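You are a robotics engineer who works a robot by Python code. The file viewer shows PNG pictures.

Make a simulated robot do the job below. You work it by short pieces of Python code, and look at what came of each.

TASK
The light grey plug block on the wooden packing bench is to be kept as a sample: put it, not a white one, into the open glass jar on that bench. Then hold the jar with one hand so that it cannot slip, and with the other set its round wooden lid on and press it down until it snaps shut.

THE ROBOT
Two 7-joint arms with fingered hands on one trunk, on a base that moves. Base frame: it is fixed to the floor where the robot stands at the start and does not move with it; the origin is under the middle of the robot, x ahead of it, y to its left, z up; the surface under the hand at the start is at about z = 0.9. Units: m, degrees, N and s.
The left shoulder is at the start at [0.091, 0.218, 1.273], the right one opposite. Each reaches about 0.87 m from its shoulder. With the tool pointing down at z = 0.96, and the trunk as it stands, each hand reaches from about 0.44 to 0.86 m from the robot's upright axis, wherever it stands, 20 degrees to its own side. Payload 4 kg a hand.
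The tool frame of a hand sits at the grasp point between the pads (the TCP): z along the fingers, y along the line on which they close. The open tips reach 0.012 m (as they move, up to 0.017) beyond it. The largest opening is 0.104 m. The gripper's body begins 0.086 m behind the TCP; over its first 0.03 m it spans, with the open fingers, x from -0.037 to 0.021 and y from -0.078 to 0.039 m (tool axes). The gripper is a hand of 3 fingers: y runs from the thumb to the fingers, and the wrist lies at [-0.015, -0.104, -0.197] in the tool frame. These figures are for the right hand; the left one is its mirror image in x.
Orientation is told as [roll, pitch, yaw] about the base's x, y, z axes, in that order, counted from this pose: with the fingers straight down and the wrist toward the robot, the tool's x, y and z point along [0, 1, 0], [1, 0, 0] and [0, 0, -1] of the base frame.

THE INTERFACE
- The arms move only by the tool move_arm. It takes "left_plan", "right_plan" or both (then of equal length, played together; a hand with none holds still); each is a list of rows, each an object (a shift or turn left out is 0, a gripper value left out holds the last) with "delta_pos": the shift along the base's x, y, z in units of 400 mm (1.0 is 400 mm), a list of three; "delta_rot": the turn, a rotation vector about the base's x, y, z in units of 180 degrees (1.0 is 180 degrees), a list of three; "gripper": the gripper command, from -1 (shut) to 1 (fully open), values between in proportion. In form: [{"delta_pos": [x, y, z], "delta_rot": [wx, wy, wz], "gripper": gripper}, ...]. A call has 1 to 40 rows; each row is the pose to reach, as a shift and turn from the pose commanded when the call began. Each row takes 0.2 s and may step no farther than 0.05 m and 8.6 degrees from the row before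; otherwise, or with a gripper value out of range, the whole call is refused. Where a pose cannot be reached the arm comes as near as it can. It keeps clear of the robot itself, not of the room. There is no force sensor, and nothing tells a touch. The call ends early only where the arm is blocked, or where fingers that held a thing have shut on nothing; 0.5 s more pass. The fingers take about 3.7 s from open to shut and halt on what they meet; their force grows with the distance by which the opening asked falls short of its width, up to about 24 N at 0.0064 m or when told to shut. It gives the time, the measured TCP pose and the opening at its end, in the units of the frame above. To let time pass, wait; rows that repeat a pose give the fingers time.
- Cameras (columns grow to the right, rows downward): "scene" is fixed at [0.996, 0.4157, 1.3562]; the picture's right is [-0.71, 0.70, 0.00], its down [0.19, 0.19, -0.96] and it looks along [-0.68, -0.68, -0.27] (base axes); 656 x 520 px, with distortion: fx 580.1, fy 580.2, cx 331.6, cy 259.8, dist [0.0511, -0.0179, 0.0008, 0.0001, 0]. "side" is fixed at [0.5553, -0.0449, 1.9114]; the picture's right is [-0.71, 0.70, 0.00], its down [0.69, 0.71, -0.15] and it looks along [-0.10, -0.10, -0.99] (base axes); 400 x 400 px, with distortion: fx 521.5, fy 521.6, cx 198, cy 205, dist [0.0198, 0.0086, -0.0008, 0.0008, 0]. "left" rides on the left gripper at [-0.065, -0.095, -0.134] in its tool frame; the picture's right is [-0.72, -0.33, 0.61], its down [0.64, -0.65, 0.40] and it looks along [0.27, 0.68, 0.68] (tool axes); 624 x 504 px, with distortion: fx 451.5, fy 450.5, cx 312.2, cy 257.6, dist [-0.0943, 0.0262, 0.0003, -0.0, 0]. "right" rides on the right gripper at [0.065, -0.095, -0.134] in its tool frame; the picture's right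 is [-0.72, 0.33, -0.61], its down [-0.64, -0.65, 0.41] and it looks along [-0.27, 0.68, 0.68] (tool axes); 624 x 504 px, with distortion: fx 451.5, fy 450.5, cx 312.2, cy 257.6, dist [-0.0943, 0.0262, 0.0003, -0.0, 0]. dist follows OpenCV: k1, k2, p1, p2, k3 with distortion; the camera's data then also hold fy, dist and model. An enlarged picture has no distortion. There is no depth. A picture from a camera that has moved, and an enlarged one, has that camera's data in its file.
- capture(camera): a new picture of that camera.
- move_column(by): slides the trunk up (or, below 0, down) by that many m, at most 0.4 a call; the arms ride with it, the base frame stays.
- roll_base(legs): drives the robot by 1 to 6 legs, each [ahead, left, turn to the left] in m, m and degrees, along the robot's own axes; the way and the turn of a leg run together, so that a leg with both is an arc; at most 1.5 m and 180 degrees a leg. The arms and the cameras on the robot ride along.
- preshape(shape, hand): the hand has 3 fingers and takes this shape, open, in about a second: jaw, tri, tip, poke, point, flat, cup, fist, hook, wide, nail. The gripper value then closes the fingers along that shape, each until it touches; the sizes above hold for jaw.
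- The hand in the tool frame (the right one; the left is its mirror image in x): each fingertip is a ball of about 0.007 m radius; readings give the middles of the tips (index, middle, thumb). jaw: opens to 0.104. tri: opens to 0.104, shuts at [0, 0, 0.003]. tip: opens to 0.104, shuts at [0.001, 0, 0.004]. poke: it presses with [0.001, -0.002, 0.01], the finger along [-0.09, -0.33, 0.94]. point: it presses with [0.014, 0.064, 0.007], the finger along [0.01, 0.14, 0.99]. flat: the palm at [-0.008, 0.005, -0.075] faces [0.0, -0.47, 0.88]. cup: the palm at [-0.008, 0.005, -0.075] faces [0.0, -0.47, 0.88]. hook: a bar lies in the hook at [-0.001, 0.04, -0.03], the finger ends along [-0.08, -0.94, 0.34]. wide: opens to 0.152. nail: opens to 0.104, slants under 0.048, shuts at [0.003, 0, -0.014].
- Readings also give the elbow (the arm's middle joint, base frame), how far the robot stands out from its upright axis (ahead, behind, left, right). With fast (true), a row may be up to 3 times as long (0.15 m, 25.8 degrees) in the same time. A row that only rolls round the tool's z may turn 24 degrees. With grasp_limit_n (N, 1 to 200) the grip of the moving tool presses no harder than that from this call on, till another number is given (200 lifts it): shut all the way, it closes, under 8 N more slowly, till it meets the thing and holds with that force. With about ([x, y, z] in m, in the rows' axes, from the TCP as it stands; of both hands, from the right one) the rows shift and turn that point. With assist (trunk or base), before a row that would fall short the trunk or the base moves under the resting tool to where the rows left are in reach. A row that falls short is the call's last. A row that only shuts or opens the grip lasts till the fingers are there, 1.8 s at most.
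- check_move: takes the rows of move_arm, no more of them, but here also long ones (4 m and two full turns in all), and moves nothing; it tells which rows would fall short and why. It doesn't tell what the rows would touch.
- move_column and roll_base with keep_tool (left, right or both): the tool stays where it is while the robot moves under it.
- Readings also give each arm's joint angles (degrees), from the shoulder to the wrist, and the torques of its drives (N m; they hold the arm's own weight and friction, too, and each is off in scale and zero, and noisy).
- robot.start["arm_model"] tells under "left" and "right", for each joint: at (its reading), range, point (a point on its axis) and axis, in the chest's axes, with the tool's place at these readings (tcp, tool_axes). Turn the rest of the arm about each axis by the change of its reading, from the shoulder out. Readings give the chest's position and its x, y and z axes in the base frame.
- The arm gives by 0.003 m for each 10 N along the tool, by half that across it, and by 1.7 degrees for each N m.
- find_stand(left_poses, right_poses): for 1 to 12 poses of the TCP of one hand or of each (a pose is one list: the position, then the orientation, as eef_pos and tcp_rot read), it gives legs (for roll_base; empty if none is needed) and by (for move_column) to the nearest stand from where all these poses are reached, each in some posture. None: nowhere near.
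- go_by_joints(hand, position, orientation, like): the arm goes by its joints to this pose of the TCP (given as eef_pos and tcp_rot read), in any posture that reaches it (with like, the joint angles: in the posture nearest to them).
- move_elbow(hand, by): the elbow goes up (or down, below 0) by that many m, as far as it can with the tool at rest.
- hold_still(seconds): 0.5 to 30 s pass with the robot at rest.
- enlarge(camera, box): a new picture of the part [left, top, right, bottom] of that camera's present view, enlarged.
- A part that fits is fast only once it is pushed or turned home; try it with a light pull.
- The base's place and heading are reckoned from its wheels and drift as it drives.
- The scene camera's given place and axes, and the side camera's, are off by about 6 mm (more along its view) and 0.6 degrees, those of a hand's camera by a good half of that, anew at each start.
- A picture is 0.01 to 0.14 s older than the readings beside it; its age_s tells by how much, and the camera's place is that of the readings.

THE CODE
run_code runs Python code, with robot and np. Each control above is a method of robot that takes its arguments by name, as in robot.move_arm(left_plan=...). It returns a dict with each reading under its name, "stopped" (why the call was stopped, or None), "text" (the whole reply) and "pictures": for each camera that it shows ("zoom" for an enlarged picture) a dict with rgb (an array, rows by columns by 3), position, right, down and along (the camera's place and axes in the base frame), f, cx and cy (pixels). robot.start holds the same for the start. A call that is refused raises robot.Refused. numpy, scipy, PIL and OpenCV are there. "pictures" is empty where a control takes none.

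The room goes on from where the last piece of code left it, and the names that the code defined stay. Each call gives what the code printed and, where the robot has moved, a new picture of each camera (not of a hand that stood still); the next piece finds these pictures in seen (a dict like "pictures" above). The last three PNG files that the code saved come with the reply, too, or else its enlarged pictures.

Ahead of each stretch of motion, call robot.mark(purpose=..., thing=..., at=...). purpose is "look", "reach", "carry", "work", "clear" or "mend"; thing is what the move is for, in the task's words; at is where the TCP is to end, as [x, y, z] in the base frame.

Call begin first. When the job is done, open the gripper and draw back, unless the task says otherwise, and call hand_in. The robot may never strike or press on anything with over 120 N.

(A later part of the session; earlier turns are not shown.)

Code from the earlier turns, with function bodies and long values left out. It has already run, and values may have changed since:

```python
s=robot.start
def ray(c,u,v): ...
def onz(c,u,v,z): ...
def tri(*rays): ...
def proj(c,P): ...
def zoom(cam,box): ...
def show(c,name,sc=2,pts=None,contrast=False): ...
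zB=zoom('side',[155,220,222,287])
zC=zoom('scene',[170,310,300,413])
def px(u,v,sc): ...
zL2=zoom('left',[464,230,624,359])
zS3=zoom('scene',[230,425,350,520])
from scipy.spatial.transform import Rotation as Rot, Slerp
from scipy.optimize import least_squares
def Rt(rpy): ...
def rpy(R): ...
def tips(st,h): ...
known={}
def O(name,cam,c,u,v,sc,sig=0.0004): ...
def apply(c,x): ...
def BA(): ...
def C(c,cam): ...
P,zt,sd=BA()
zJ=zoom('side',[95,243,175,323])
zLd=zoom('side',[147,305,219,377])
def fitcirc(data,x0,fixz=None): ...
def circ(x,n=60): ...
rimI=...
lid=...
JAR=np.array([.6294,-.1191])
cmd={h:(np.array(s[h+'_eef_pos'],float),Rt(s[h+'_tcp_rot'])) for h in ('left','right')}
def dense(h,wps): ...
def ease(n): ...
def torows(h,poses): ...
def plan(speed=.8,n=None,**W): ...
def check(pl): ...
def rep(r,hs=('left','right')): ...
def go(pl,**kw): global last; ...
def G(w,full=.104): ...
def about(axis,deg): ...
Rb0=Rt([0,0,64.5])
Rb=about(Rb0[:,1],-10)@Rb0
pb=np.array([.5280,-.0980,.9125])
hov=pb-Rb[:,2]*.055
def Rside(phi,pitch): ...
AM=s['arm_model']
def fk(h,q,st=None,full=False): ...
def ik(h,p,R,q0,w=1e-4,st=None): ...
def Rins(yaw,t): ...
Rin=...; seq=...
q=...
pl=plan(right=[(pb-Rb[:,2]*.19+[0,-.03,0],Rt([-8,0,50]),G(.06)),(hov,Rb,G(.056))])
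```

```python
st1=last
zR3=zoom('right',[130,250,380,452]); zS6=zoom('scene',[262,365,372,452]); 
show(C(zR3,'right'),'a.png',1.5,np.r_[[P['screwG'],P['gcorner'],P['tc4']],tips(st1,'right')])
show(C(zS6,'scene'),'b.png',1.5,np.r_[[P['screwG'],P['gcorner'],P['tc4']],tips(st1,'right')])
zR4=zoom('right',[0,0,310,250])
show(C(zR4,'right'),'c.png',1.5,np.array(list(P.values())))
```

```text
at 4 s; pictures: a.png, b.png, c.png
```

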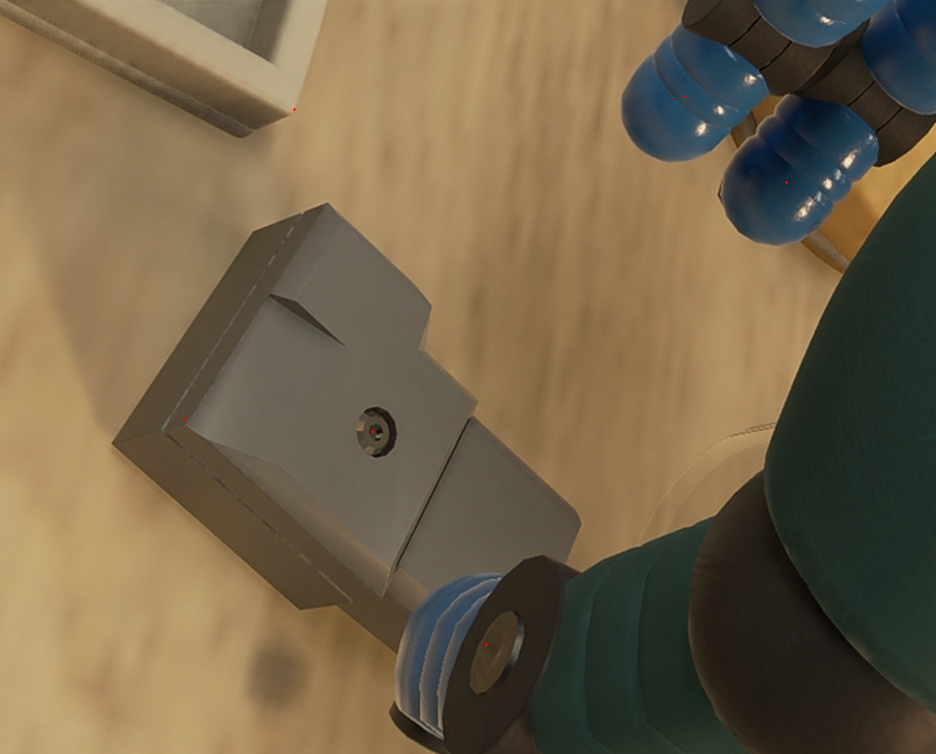

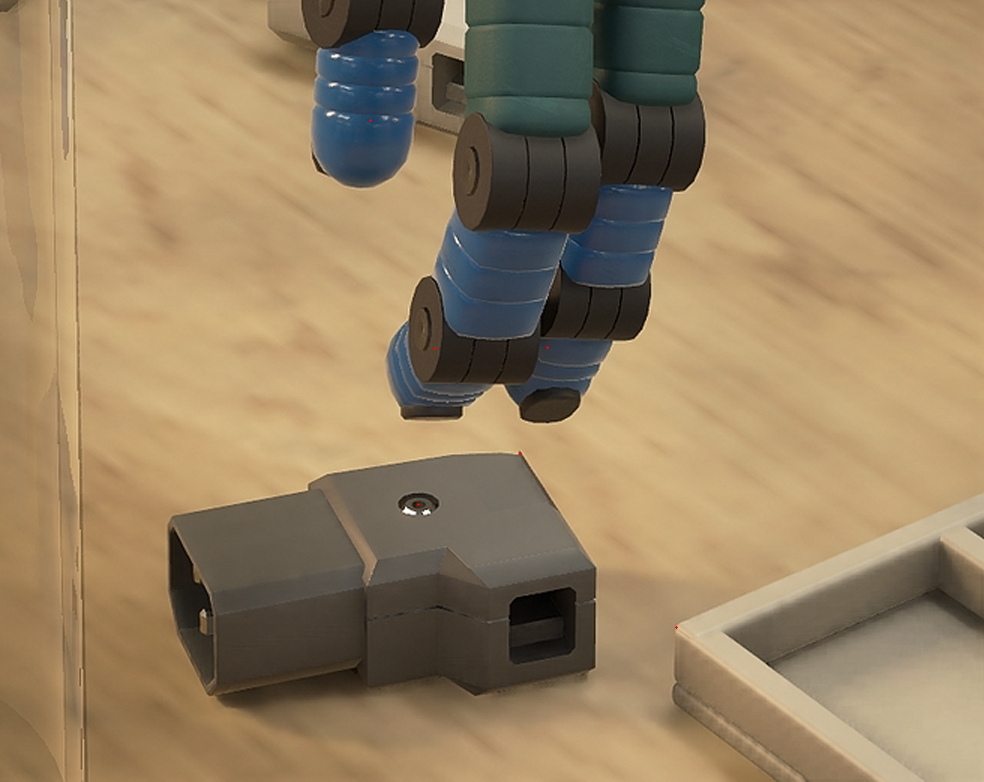

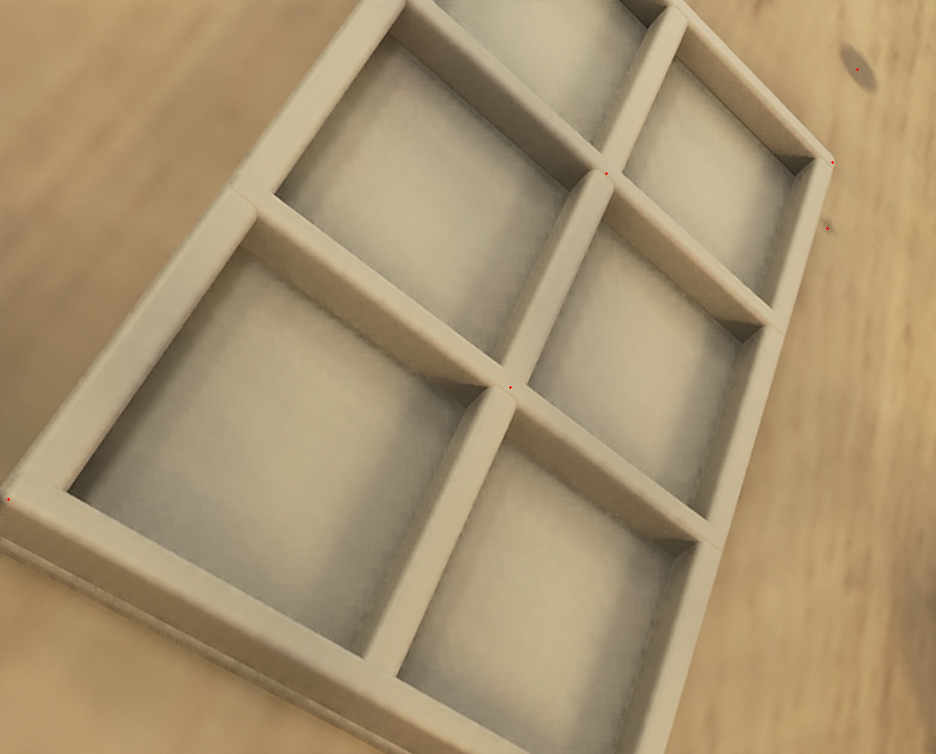

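```python
for n,cam,c,u,v,sc in [('screwG','right',zR3,376,432,1.5),('tc4','right',zR3,294,112,1.5),('tx1','right',zR4,510,383,1.5),('tx2','right',zR4,605,171,1.5),('k5','right',zR4,857,67,1.5),('tc3','right',zR4,834,160,1.5)]: O(n,cam,c,u,v,sc,.0006)
for i,p in enumerate(tips(st1,'right')): known['r1t%d'%i]=p
O('r1t2','scene',zS6,362,137,1.5,.001);O('r1t0','right',zR3,672,108,1.5,.001);O('r1t1','right',zR3,775,190,1.5,.001)
P,zt,sd=BA();print(P['screwG'])
def refit():
    global rimI,lid
    rimI,e=fitcirc([(C(zJ,'side'),2,[(68,410),(362,112),(362,705),(653,410)]),(C(zC,'scene'),1.5,[(129,272),(734,232),(400,373)])],[.63,-.11,1.05,.05]);print(rimI,e)
    lid,e=fitcirc([(C(zLd,'side'),2,[(91,395),(692,395),(395,86),(392,706)]),(C(zS3,'scene'),1.5,[(108,660),(863,620),(510,388)]),(C(zL2,'left'),1.5,[(293,355),(560,128),(345,222)])],[.65,0,.92,.05]);print(lid,e)
refit()
B=np.array([onz(C(zB,'side'),*px(u,v,2),.917) for u,v in [(196,385),(250,544),(328,325),(391,503),(530,264),(605,470),(500,507),(456,481)]])
print((B-pb)@Rb0)
```

```text
scene [ 0.0019  0.004  -0.001 ] [-0.3983  0.5108 -0.5615]
side [0.     0.0018 0.0009] [0.425 0.214 0.066]
left [ 0.0005 -0.0016  0.0025] [ 0.1031  0.001  -0.0735]
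right [ 0.0004 -0.0005 -0.0012] [ 0.3078 -0.0635  0.0972]
table 0.8998027928746929 0.0007667754499302493 rms 0.4234889806169871
res r1t2 scene [ 0.001  -0.0012]
[ 0.5196 -0.0944  0.9213]
[ 0.6288 -0.119   1.0641  0.0469] 0.00011213087784449349
[0.6443 0.0094 0.9232 0.0498] 0.0003299223614433508
[[-0.0265 -0.0131 -0.0045]
 [-0.0264  0.0136 -0.0045]
 [-0.0036 -0.0153 -0.0045]
 [-0.0032  0.0147 -0.0045]
 [ 0.03   -0.014  -0.0045]
 [ 0.0306  0.0208 -0.0045]
 [ 0.013   0.0209 -0.0045]
 [ 0.0077  0.0148 -0.0045]]
at 4 s; pictures: none, as the robot has not moved
```

```python
cmd['right']=(np.array(st1['right_eef_pos']),cmd['right'][1])
pg=pb-Rb0[:,0]*.001; pg[2]=.9150
robot.mark(purpose='reach',thing='light grey plug block',at=pg.tolist())
pl=plan(speed=.4,right=[(pg,Rb,G(.05))])
pl['right']+= [(pg,Rb,-1)]
r=go(pl,grasp_limit_n=10)
zR5=zoom('right',[190,220,440,422]); zS7=zoom('scene',[262,365,372,452]); 
show(zR5,'a.png',1.5);show(zS7,'b.png',1.5)
```

```text
t 7.2 stopped None
right [0.529, -0.0986, 0.9156] [-10.1, -0.2, 64.6] cmd [ 0.5289 -0.0984  0.915 ] [-10.    0.   64.5] gap 0.0261 [[0.0067, 0.0191, 0.0039], [-0.0105, 0.019, 0.0035], [-0.0007, -0.0224, 0.0028]] 
  q [64.0, 62.1, -82.1, 112.7, -119.4, 34.8, -172.5] tau [8.76, 6.16, 8.54, 1.82, -0.25, -0.86, 0.02] elbow [0.314, -0.4482, 1.2241]
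chest [0.0038, -0.0008, 1.2499]
at 7 s; pictures: scene, right, side, a.png, b.png
```

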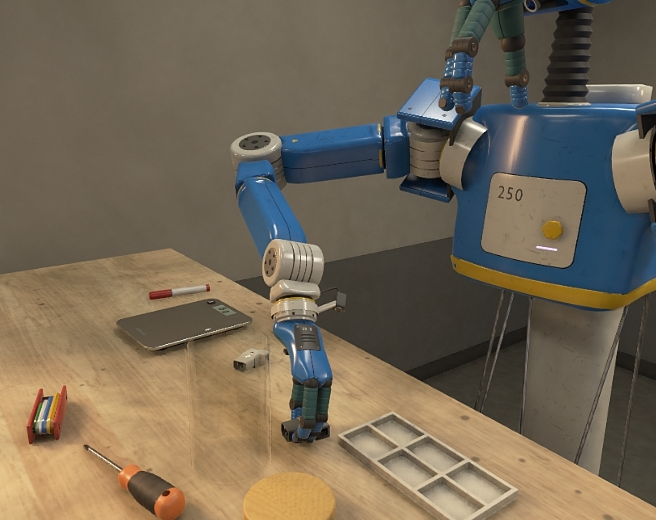

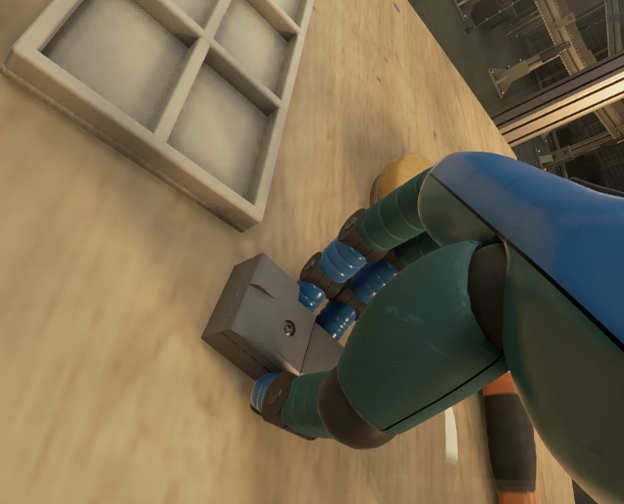

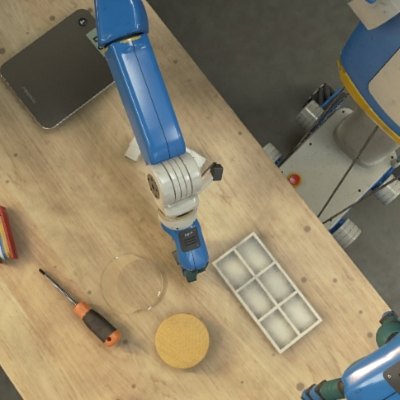

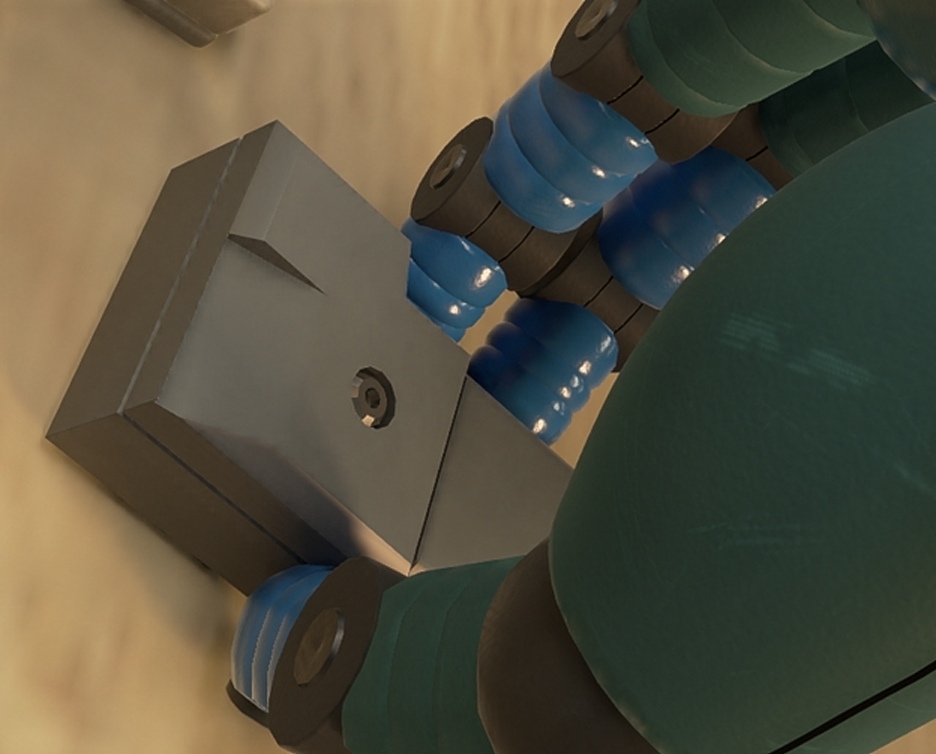

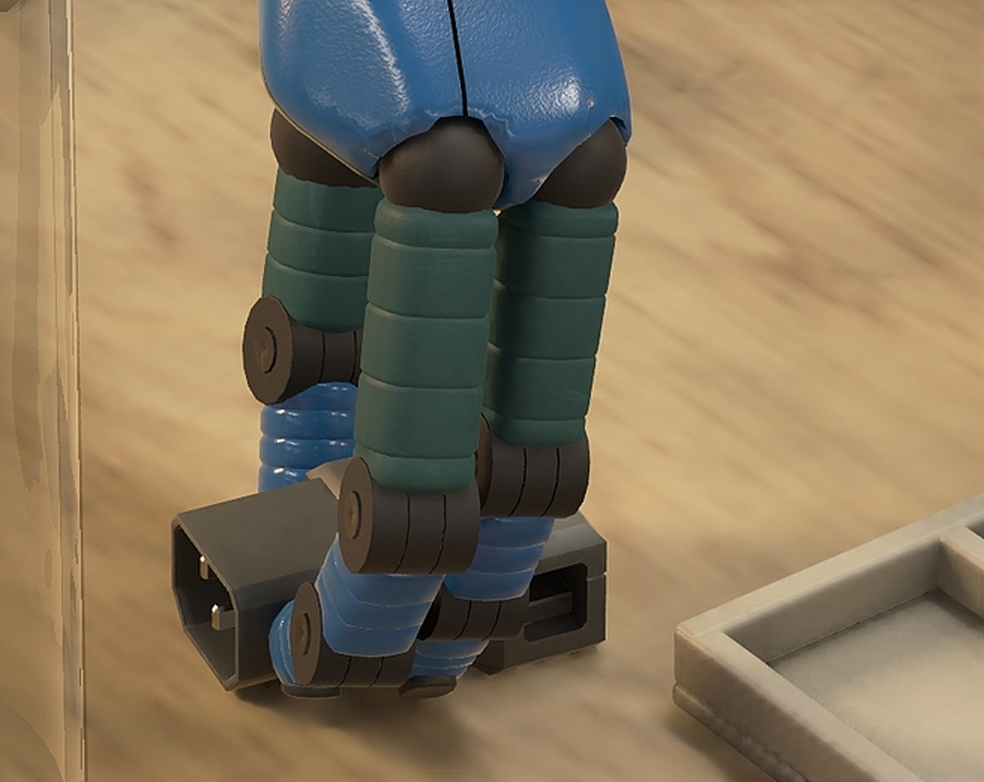

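```python
JAR=rimI[:2].copy(); ZR=rimI[2]
Rin=Rins(-15,20)
p_over=np.r_[JAR,1.095]
pl=plan(speed=.7,right=[(pg-Rb[:,2]*.07,Rb,-1),(np.array([.522,-.105,1.09]),Rins(40,5),-1),(np.array([.585,-.115,1.118]),Rins(5,15),-1),(p_over,Rin,-1)])
print(len(pl['right']))
rr=check(pl)
for p,R,g in pl['right']: print(p,rpy(R).round(0), round(np.hypot(*(p[:2]-JAR))-.05,3))
```

```text
18
every row is in reach
right fingertips at the last pose, as now bent (base frame): [[0.647, -0.119, 1.084], [0.642, -0.135, 1.084], [0.608, -0.114, 1.099]]
[ 0.5258 -0.0968  0.9301] [-10.   0.  65.] 0.055
[ 0.5203 -0.0942  0.9589] [-10.   0.  65.] 0.061
[ 0.5179 -0.0933  0.99  ] [-9.  0. 63.] 0.064
[ 0.5183 -0.0948  1.0195] [-7.  1. 58.] 0.063
[ 0.519  -0.0978  1.0475] [-5.  2. 52.] 0.062
[ 0.5201 -0.1013  1.071 ] [-3.  3. 47.] 0.06
[ 0.5215 -0.1043  1.0871] [-1.  5. 42.] 0.058
[ 0.5244 -0.1064  1.0954] [ 0.  6. 36.] 0.055
[ 0.5317 -0.1083  1.1025] [ 1.  8. 30.] 0.048
[ 0.5423 -0.11    1.1085] [ 1.  9. 24.] 0.037
[ 0.5549 -0.1116  1.1132] [ 1. 11. 19.] 0.024
[ 0.5684 -0.1132  1.1164] [ 1. 13. 13.] 0.011
[ 0.5813 -0.1146  1.1179] [ 0. 15.  7.] -0.002
[ 0.5933 -0.1159  1.1168] [ 0. 16.  1.] -0.014
[ 0.6059 -0.1171  1.1112] [ 0. 17. -5.] -0.027
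[ 0.6172 -0.1181  1.1039] [  0.  19. -10.] -0.038
[ 0.6249 -0.1187  1.0981] [  0.  20. -13.] -0.046
[ 0.6288 -0.119   1.095 ] [ -0.  20. -15.] -0.05
at 7 s; pictures: scene, side
```

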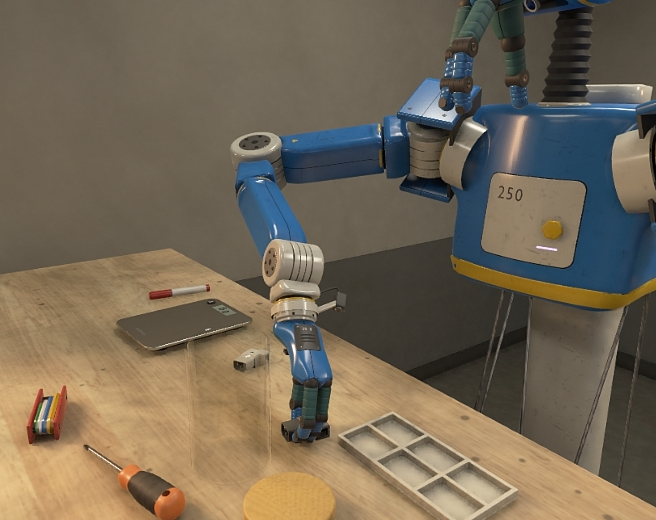

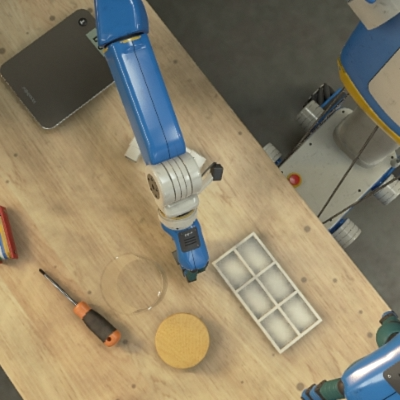

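```python
robot.mark(purpose='carry',thing='light grey plug block',at=p_over.tolist())
r=go(pl); st2=r
uv=proj(C(s['pictures']['scene'],'scene'),p_over+[0,0,.07])[0];print(uv)
zS8=zoom('scene',[int(uv[0]-125),int(uv[1]-100),int(uv[0]+125),int(uv[1]+100)]); show(zS8,'a.png',2)
zL5=zoom('left',[324,0,624,242]);show(zL5,'b.png',1.5)
zD5=zoom('side',[30,190,210,370]);show(zD5,'c.png',2)
```

```text
t 11.2 stopped None
right [0.6291, -0.1194, 1.094] [0.0, 20.0, -14.8] cmd [ 0.6288 -0.119   1.095 ] [ -0.  20. -15.] gap 0.0266 [[0.0047, 0.0185, 0.0038], [-0.0107, 0.0188, 0.0035], [-0.0007, -0.0224, 0.0028]] 
  q [92.2, 50.9, -81.4, 85.2, -94.5, 80.0, -111.1] tau [12.0, 5.66, 8.56, -1.35, -0.51, -0.29, -0.04] elbow [0.3725, -0.3623, 1.3325]
chest [0.0043, -0.0004, 1.2504]
[224.3722 260.3916]
at 11 s; pictures: scene, right, side, a.png, b.png, c.png
```

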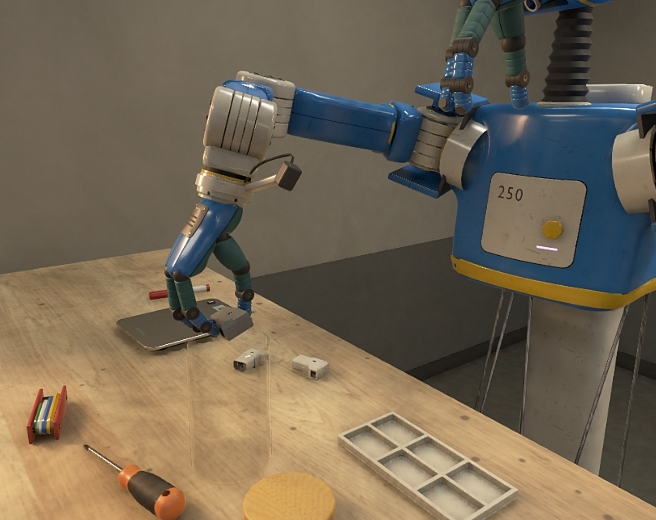

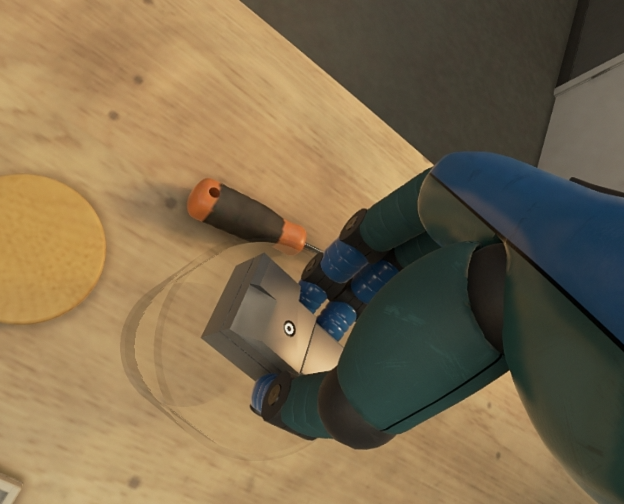

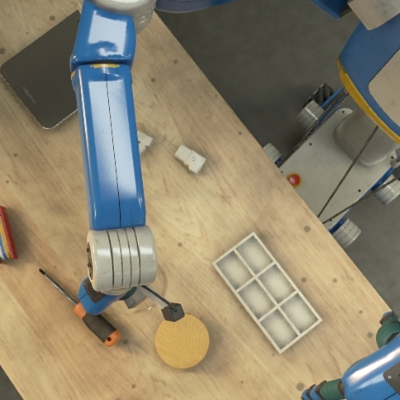

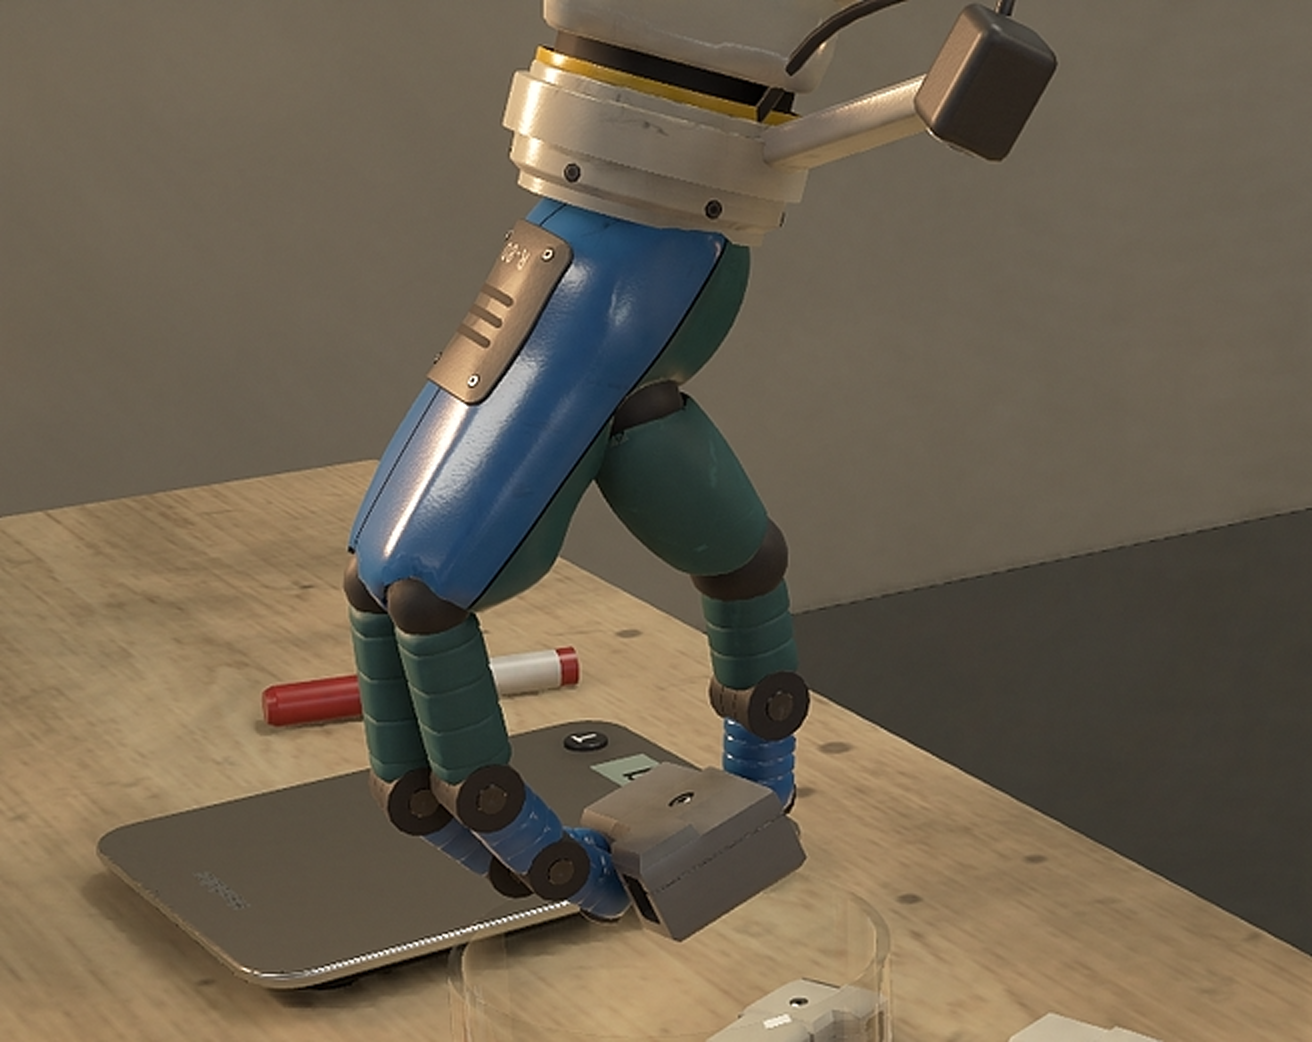

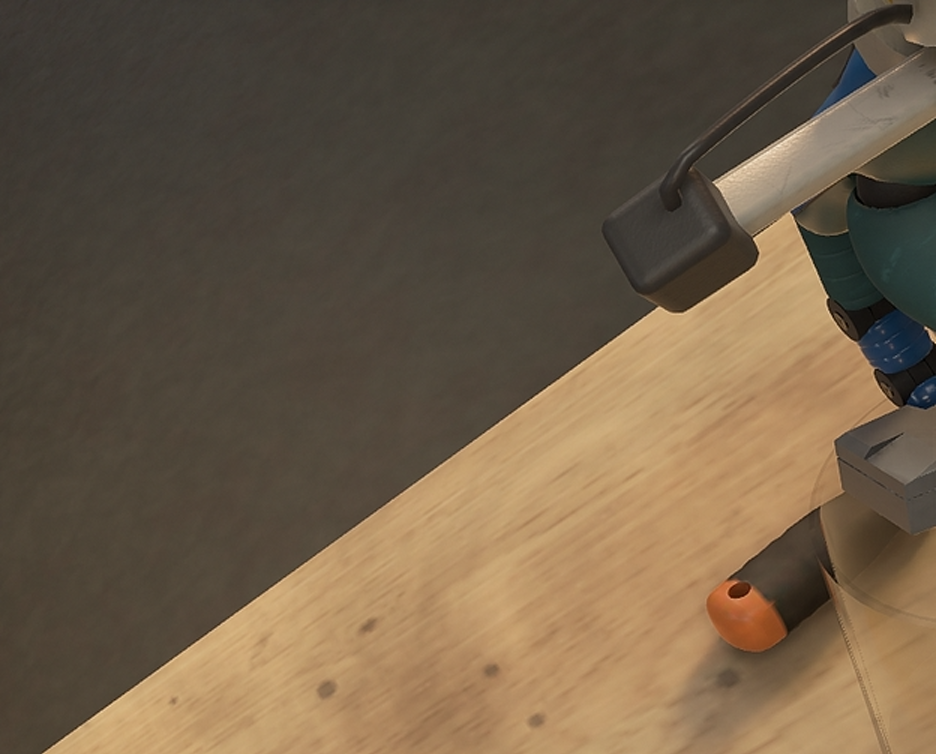

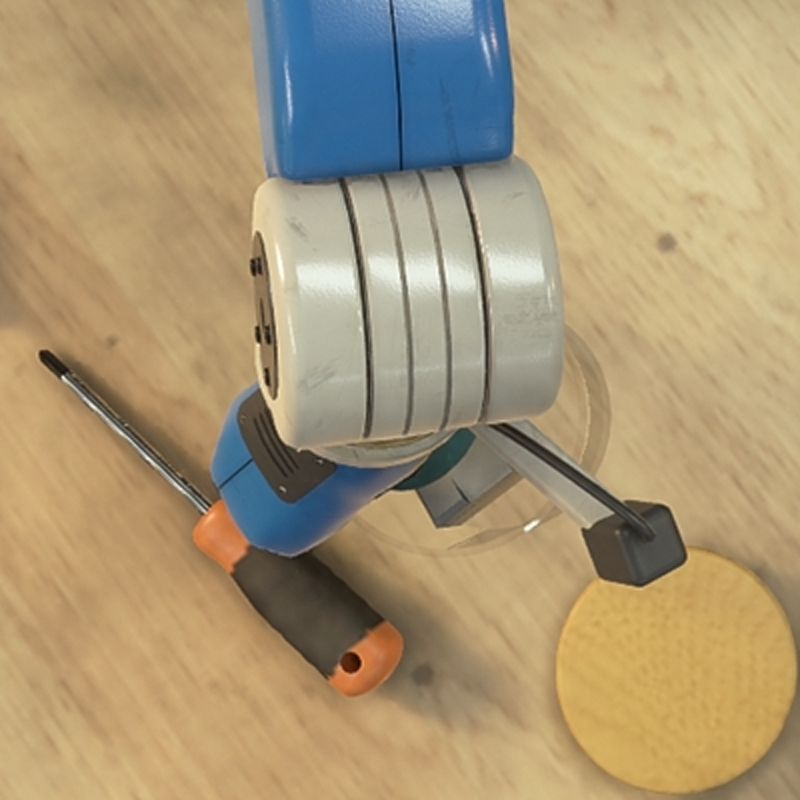

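```python
def intool(c,st,h,u,v,sc,x):
    o,d=ray(c,*px(u,v,sc));R=Rt(st[h+'_tcp_rot']);o=R.T@(o-np.array(st[h+'_eef_pos']));d=R.T@d
    return o+d*(x-o[0])/d[0]
def toolray(c,p,R,u,v,sc):
    o,d=ray(c,*px(u,v,sc)); return R.T@(o-np.array(p)),R.T@d
c8=C(zS8,'scene');c7=C(zS7,'scene')
p2,R2=st2['right_eef_pos'],Rt(st2['right_tcp_rot']); p7,R7=[0.529,-0.0986,0.9156],Rt([-10.1,-.2,64.6])
print('iPIP face',tri(toolray(c8,p2,R2,490,800,2),toolray(C(zR5,'right'),p7,R7,595,15,1.5)))
print('iDIP face',tri(toolray(c8,p2,R2,560,870,2),toolray(C(zR5,'right'),p7,R7,446,166,1.5)))
print('tIP face',tri(toolray(c8,p2,R2,780,705,2),toolray(C(zR5,'right'),p7,R7,317,645,1.5)))
print('iMCP',tri(toolray(c8,p2,R2,430,600,2),toolray(c7,p7,R7,570,160,1.5)))
print('mMCP',tri(toolray(c8,p2,R2,385,583,2),toolray(c7,p7,R7,440,172,1.5)))
print('mPIP ctr',tri(toolray(c8,p2,R2,408,797,2),toolray(c7,p7,R7,410,522,1.5)))
print('screw',tri(toolray(c8,p2,R2,681,798,2),toolray(C(zR5,'right'),p7,R7,373,398,1.5)))
for n,u,v,x in [('mPIPface',417,803,-.003),('mDIPface',517,868,-.004),('tMCP',740,560,-.006),('ttip',760,785,0),('itip',603,888,.005),('blk',680,941,.03),('blk',805,858,.03),('flange',650,170,-.015)]: print(n,intool(c8,st2,'right',u,v,2,x))
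```

```text
iPIP face (array([ 0.0155,  0.0342, -0.0322]), [0.0012783189324911636, 0.0012783189324911774])
iDIP face (array([ 0.0136,  0.0267, -0.0085]), [0.001224872832460604, 0.0012248728324606058])
tIP face (array([ 0.0084, -0.0334, -0.0163]), [0.000475325770816492, 0.0004753257708164537])
iMCP (array([ 0.011 ,  0.0279, -0.0786]), [9.498730639136827e-05, 9.498730639136819e-05])
mMCP (array([-0.0102,  0.0318, -0.0784]), [2.9575571107388252e-05, 2.9575571107353758e-05])
mPIP ctr (array([-0.011 ,  0.0467, -0.0312]), [0.000326939631390828, 0.0003269396313908533])
screw (array([ 0.0099, -0.0043, -0.0083]), [0.0006716182615605788, 0.0006716182615606073])
mPIPface [-0.003   0.0466 -0.0323]
mDIPface [-0.004   0.0332 -0.0062]
tMCP [-0.006  -0.0409 -0.0466]
ttip [ 0.     -0.0236  0.0031]
itip [0.005  0.0193 0.004 ]
blk [0.03   0.0129 0.0115]
blk [ 0.03   -0.0197  0.0089]
flange [-0.015  -0.0578 -0.1349]
at 11 s; pictures: none, as the robot has not moved
```

```python
def sph(c,r,n=150):
    i=np.arange(n)+.5;ph=np.arccos(1-2*i/n);th=np.pi*(1+5**.5)*i
    return np.array(c)+r*np.stack([np.cos(th)*np.sin(ph),np.sin(th)*np.sin(ph),np.cos(ph)],1)
def cylx(c,r,w):
    a=np.linspace(0,2*np.pi,24,endpoint=False)
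    return np.concatenate([np.array(c)+np.stack([np.full(24,x),r*np.cos(a),r*np.sin(a)],1) for x in np.linspace(-w,w,5)])
def caps(a,b,r): return np.concatenate([sph(np.array(a)+(np.array(b)-a)*t,r,80) for t in np.linspace(0,1,7)])
def hand(o):
    iM,mM,tM=np.array([.011,.028,-.0786]),np.array([-.0102,.032,-.0784]),np.array([-.006,-.041-.3*o,-.0466])
    iP,mP,tP=np.array([.009,.037+.5*o,-.032]),np.array([-.011,.0467+.5*o,-.0315]),np.array([0,-.0334-.7*o,-.0163])
    iD,mD=np.array([.006,.028+.8*o,-.008]),np.array([-.011,.0335+.8*o,-.0065])
    iT,mT,tT=np.array([.005,.019+o,.004]),np.array([-.0107,.019+o,.0035]),np.array([0,-.0228-o,.003])
    return np.concatenate([sph(iM,.0105),sph(mM,.0105),sph(tM,.012),cylx(iP,.008,.009),cylx(mP,.008,.009),cylx(tP,.008,.009),cylx(iD,.007,.008),cylx(mD,.007,.008)]+[caps(a,b,.0085) for a,b in [(iM,iP),(mM,mP),(tM,tP),(iP,iD),(mP,mD),(iD,iT),(mD,mT),(tP,tT)]])
H=np.r_[hand(0),hand(.006)]
def clear(p,R,Hs=H):
    W=Hs@R.T+p; rr=np.hypot(*(W[:,:2]-JAR).T); dz=W[:,2]-ZR
    dr=.047-rr
    return np.where(dz<=0,dr,np.hypot(dz,np.maximum(0,np.maximum(dr,rr-.05)))).min()
for t in (-20,-10,0,5,10,15,20,30):
    R=Rins(-15,t);Y=Rt([0,0,-15]);best=None
    for dep in np.arange(.01,.07,.002):
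        cs=[(clear(np.r_[JAR,ZR-dep]+Y[:,1]*dy+Y[:,0]*dx,R),dx,dy) for dy in np.arange(-.02,.012,.001) for dx in (0,.003,.005)]
        b=max(cs)
        if b[0]<.0035: break
        best=(round(dep,3),)+tuple(np.round(b,4))
    print(t,best)
show(c8,'a.png',2,hand(0)[::3]@R2.T+p2)
```

```text
-20 None
-10 None
0 None
5 None
10 None
15 None
20 None
30 None
at 11 s; pictures: a.png
```

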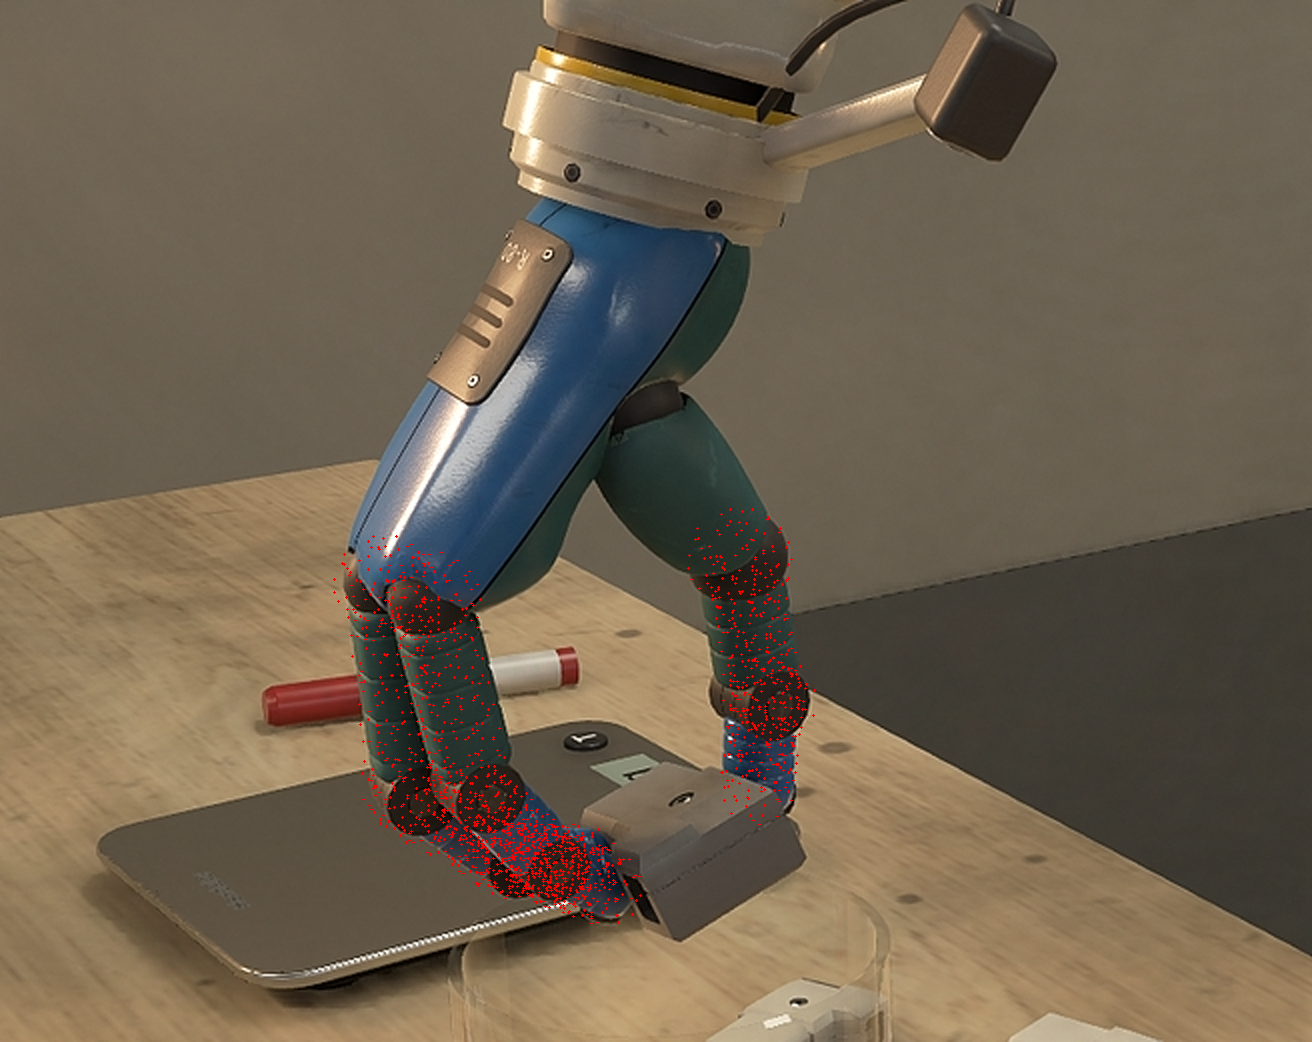

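```python
H=np.r_[hand(0),hand(.005)]
for t in (0,10,20,30,40):
    R=Rins(-15,t);Y=Rt([0,0,-15]);o=[]
    for dep in np.arange(0,.025,.004):
        cs=[(clear(np.r_[JAR,ZR-dep]+Y[:,1]*dy+Y[:,0]*dx,R,H),dx,dy) for dy in np.arange(-.02,.012,.001) for dx in (0,.003,.005)]
        o.append((round(dep*1e3),(np.array(max(cs))*1e3).round(1).tolist()))
    print(t,o)
cR=C(seen['right'],'right')
zR6=zoom('right',[100,220,410,470]);show(C(zR6,'right'),'a.png',1.5,np.r_[circ(rimI),circ(rimI-[0,0,.16,0])])
```

```text
0 [(0, [4.7, 5.0, -3.0]), (4, [3.0, 5.0, -3.0]), (8, [1.6, 3.0, -3.0]), (12, [-0.1, 3.0, -3.0]), (16, [-2.1, 3.0, -3.0]), (20, [-2.9, 5.0, -3.0]), (24, [-3.9, 3.0, -4.0])]
10 [(0, [3.8, 3.0, -7.0]), (4, [2.1, 5.0, -7.0]), (8, [0.8, 3.0, -8.0]), (12, [-1.2, 3.0, -9.0]), (16, [-3.8, 5.0, -10.0]), (20, [-6.3, 5.0, -10.0]), (24, [-6.8, 3.0, -11.0])]
20 [(0, [1.8, 5.0, -12.0]), (4, [-0.8, 5.0, -13.0]), (8, [-3.4, 5.0, -14.0]), (12, [-4.7, 5.0, -15.0]), (16, [-5.2, 5.0, -15.0]), (20, [-5.2, 5.0, -15.0]), (24, [-5.4, 5.0, -15.0])]
30 [(0, [-0.7, 5.0, -20.0]), (4, [-2.4, 3.0, -20.0]), (8, [-3.6, 5.0, -18.0]), (12, [-4.7, 5.0, -17.0]), (16, [-4.8, 5.0, -17.0]), (20, [-5.3, 5.0, -18.0]), (24, [-5.3, 5.0, -18.0])]
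40 [(0, [-2.5, 5.0, -20.0]), (4, [-4.1, 5.0, -20.0]), (8, [-5.3, 5.0, -20.0]), (12, [-7.0, 5.0, -20.0]), (16, [-8.1, 5.0, -20.0]), (20, [-9.8, 5.0, -20.0]), (24, [-10.9, 5.0, -20.0])]
at 11 s; pictures: a.png
```

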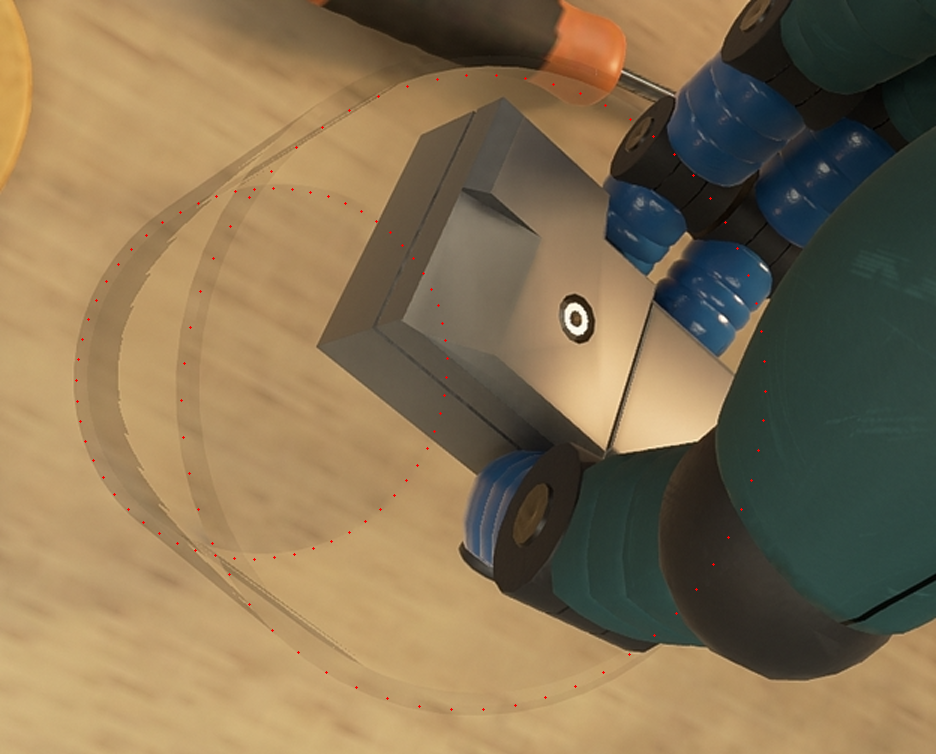

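```python
Y=Rt([0,0,-15]);Rrel=Rins(-15,3)
prel=np.r_[JAR,ZR+.0005]+Y[:,1]*-.004+Y[:,0]*.0015
print(clear(prel,Rrel,np.r_[hand(0),hand(.006)]))
robot.mark(purpose='carry',thing='light grey plug block',at=prel.tolist())
pl=plan(speed=.5,right=[(prel+[0,0,.018],Rins(-15,6),-1),(prel,Rrel,-1)],n=7)
for p,R,g in pl['right']: print(p,rpy(R).round(0),clear(p,R,hand(0)))
pl['right']+=[(prel,Rrel,G(.038))]
r=go(pl); st3=r
zS9=zoom('scene',[110,310,360,508]); show(zS9,'a.png',1.5)
```

```text
0.003146333352194214
[ 0.6282 -0.1186  1.0949] [  0.  19. -15.] 0.020682587157189618
[ 0.6271 -0.1178  1.0939] [  0.  16. -15.] 0.02183401989662896
[ 0.6261 -0.1171  1.0914] [ -0.  12. -15.] 0.021908166477033884
[ 0.6255 -0.1166  1.0873] [  0.   9. -15.] 0.020377861904407053
[ 0.6253 -0.1165  1.0824] [  0.   6. -15.] 0.017824208164292706
[ 0.6253 -0.1165  1.0717] [  0.   4. -15.] 0.01054331247944678
[ 0.6253 -0.1165  1.0646] [  0.   3. -15.] 0.007249521753957286
t 13.5 stopped None
right [0.6254, -0.1172, 1.0638] [-0.2, 3.0, -14.8] cmd [ 0.6253 -0.1165  1.0646] [  0.   3. -15.] gap 0.0365 [[0.0058, 0.0261, 0.0038], [-0.0107, 0.0263, 0.0031], [0.0001, -0.0266, 0.0023]] 
  q [90.9, 54.2, -86.2, 101.8, -115.9, 74.6, -92.7] tau [11.05, 5.4, 8.82, -1.94, -0.71, -0.16, -0.01] elbow [0.3639, -0.3771, 1.3293]
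chest [0.0041, -0.0004, 1.2504]
at 14 s; pictures: scene, right, side, a.png
```

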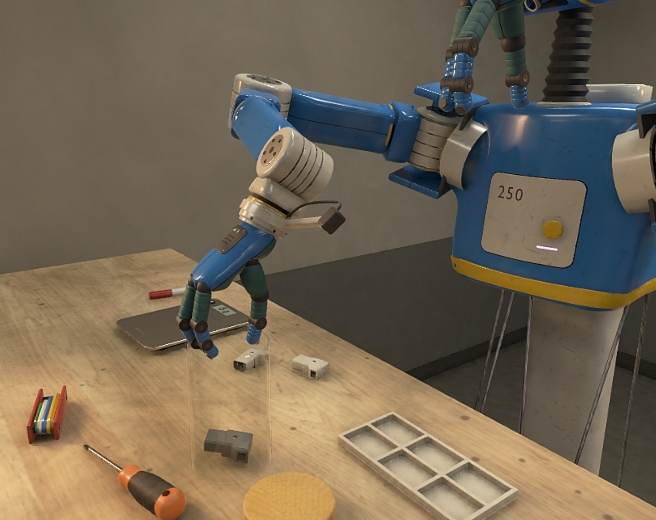

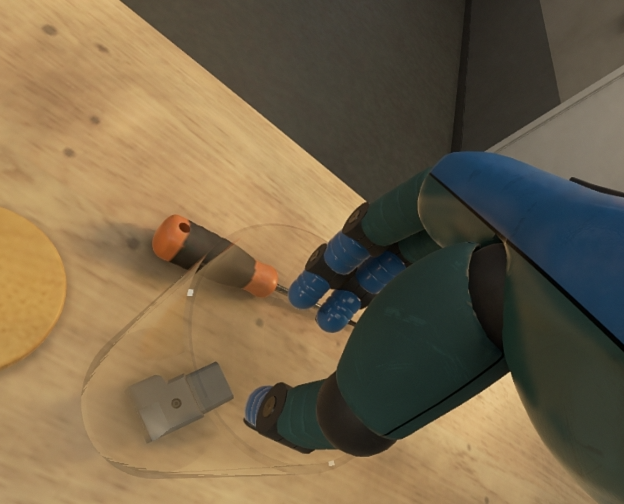

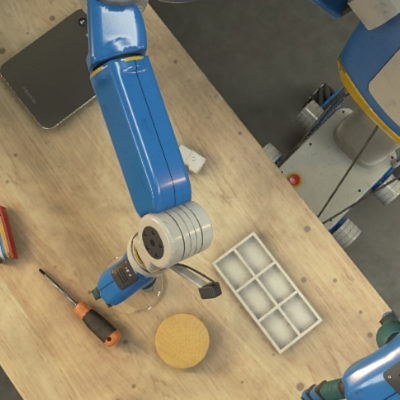

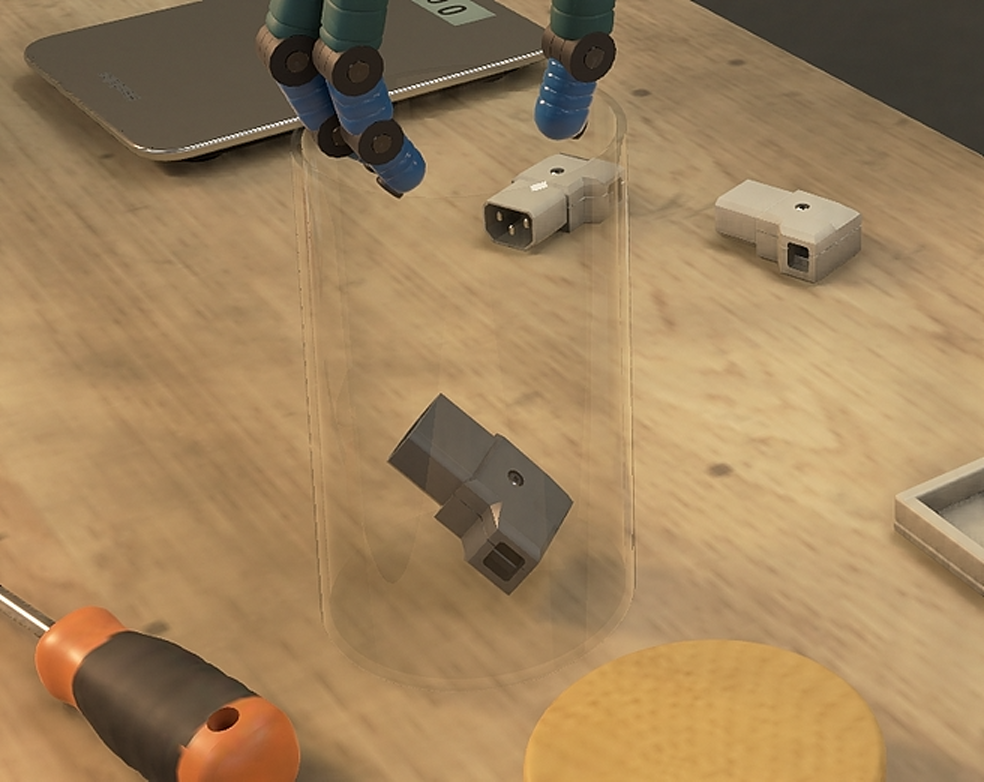

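```python
def clear_out(p,R,Hs):
    W=Hs@R.T+p; rr=np.hypot(*(W[:,:2]-JAR).T); dz=W[:,2]-ZR
    return np.hypot(np.maximum(0,dz),np.maximum(0,rr-.05)).min()
Rs=Rside(70,17); zh=np.array([np.cos(np.radians(70)),np.sin(np.radians(70)),0])
pj=np.r_[JAR,.982]
ppre=pj-Rs[:,2]*.085
sl=Slerp([0,1],Rot.from_matrix([Rrel,Rs]))
Rl=Rt([0,0,-25]); LID=lid[:2].copy()
plh=np.r_[LID,.985]
l0=cmd['left'][0]
pl=plan(speed=.75,right=[(prel+[0,-.003,.04],sl(.05).as_matrix(),G(.038)),(np.r_[JAR,1.105]-zh*.075,sl(.42).as_matrix(),G(.07)),(np.r_[JAR,1.05]-zh*.10,sl(.8).as_matrix(),1),(ppre,Rs,1)],
        left=[(np.array([.56,.11,1.2]),Rt([0,0,-12]),1),(np.array([.635,.03,1.06]),Rl,1),(plh,Rl,1)])
print(len(pl['right']));check(pl)
q=np.array(st3['right_joint angles'])
for (p,R,g),(p_,R_,g_) in zip(pl['right'],pl['left']):
    q,e=ik('right',p,R,q,1e-3)
    cr=p+R@[.075,-.105,-.14];cl=p_+R_@[-.075,-.105,-.14]
    HL=hand(.037)*[-1,1,1]
    print(p,round(clear_out(p,R,hand(((g+1)*.052-.03)/2)),3),q.round(0),'| L',p_,round(clear_out(p_,R_,HL),3),round(np.linalg.norm(cr-cl),3),round(np.linalg.norm(HL@R_.T+p_-cr,axis=1).min(),3))
```

```text
14
every row is in reach
left fingertips at the last pose, as now bent (base frame): [[0.692, -0.02, 0.984], [0.7, -0.005, 0.983], [0.589, 0.035, 0.985]]
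right fingertips at the last pose, as now bent (base frame): [[0.628, -0.2, 1.011], [0.626, -0.205, 0.994], [0.577, -0.185, 1.005]]
[ 0.6253 -0.117   1.0842] 0.007 [  92.   55.  -85.  102. -114.   75.  -93.] | L [0.501  0.1231 1.3328] 0.322 0.296 0.162
[ 0.6253 -0.1202  1.1046] 0.027 [  92.   58.  -83.  103. -113.   73.  -93.] | L [0.5121 0.1221 1.3062] 0.297 0.255 0.147
[ 0.6221 -0.1325  1.1048] 0.026 [  89.   64.  -82.  107. -114.   68.  -91.] | L [0.5261 0.1196 1.2737] 0.267 0.229 0.166
[ 0.6156 -0.1527  1.1049] 0.025 [  86.   70.  -80.  111. -115.   61.  -89.] | L [0.5402 0.1161 1.2421] 0.238 0.219 0.197
[ 0.6086 -0.1737  1.105 ] 0.032 [  82.   77.  -79.  115. -116.   53.  -87.] | L [0.5544 0.1118 1.2116] 0.211 0.224 0.229
[ 0.6034 -0.1886  1.105 ] 0.039 [  78.   82.  -78.  117. -117.   45.  -85.] | L [0.5694 0.1053 1.1824] 0.185 0.235 0.258
[ 0.6005 -0.1967  1.1011] 0.042 [  74.   85.  -77.  118. -120.   37.  -82.] | L [0.5865 0.0913 1.1552] 0.157 0.241 0.276
[ 0.5979 -0.204   1.0898] 0.043 [  68.   87.  -76.  118. -126.   28.  -76.] | L [0.604  0.0727 1.1288] 0.127 0.248 0.291
[ 0.5959 -0.2096  1.074 ] 0.044 [  58.   88.  -71.  118. -135.   21.  -67.] | L [0.6196 0.0531 1.1022] 0.1 0.254 0.303
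[ 0.5947 -0.2126  1.057 ] 0.048 [  45.   85.  -61.  116. -146.   15.  -58.] | L [0.6314 0.0361 1.0742] 0.08 0.261 0.312
[ 0.5951 -0.2115  1.0406] 0.049 [  31.   80.  -49.  114. -154.   12.  -55.] | L [0.6381 0.0244 1.0435] 0.066 0.266 0.319
[ 0.5975 -0.205   1.0245] 0.044 [  22.   73.  -41.  111. -159.    9.  -54.] | L [0.6422 0.0162 1.0149] 0.06 0.262 0.32
[ 0.5997 -0.1988  1.0128] 0.039 [  19.   68.  -38.  108. -161.    7.  -55.] | L [0.6439 0.0116 0.9951] 0.055 0.259 0.318
[ 0.601  -0.1954  1.0069] 0.036 [  17.   65.  -37.  107. -162.    5.  -56.] | L [0.6443 0.0094 0.985 ] 0.052 0.256 0.317
at 14 s; pictures: scene, side
```

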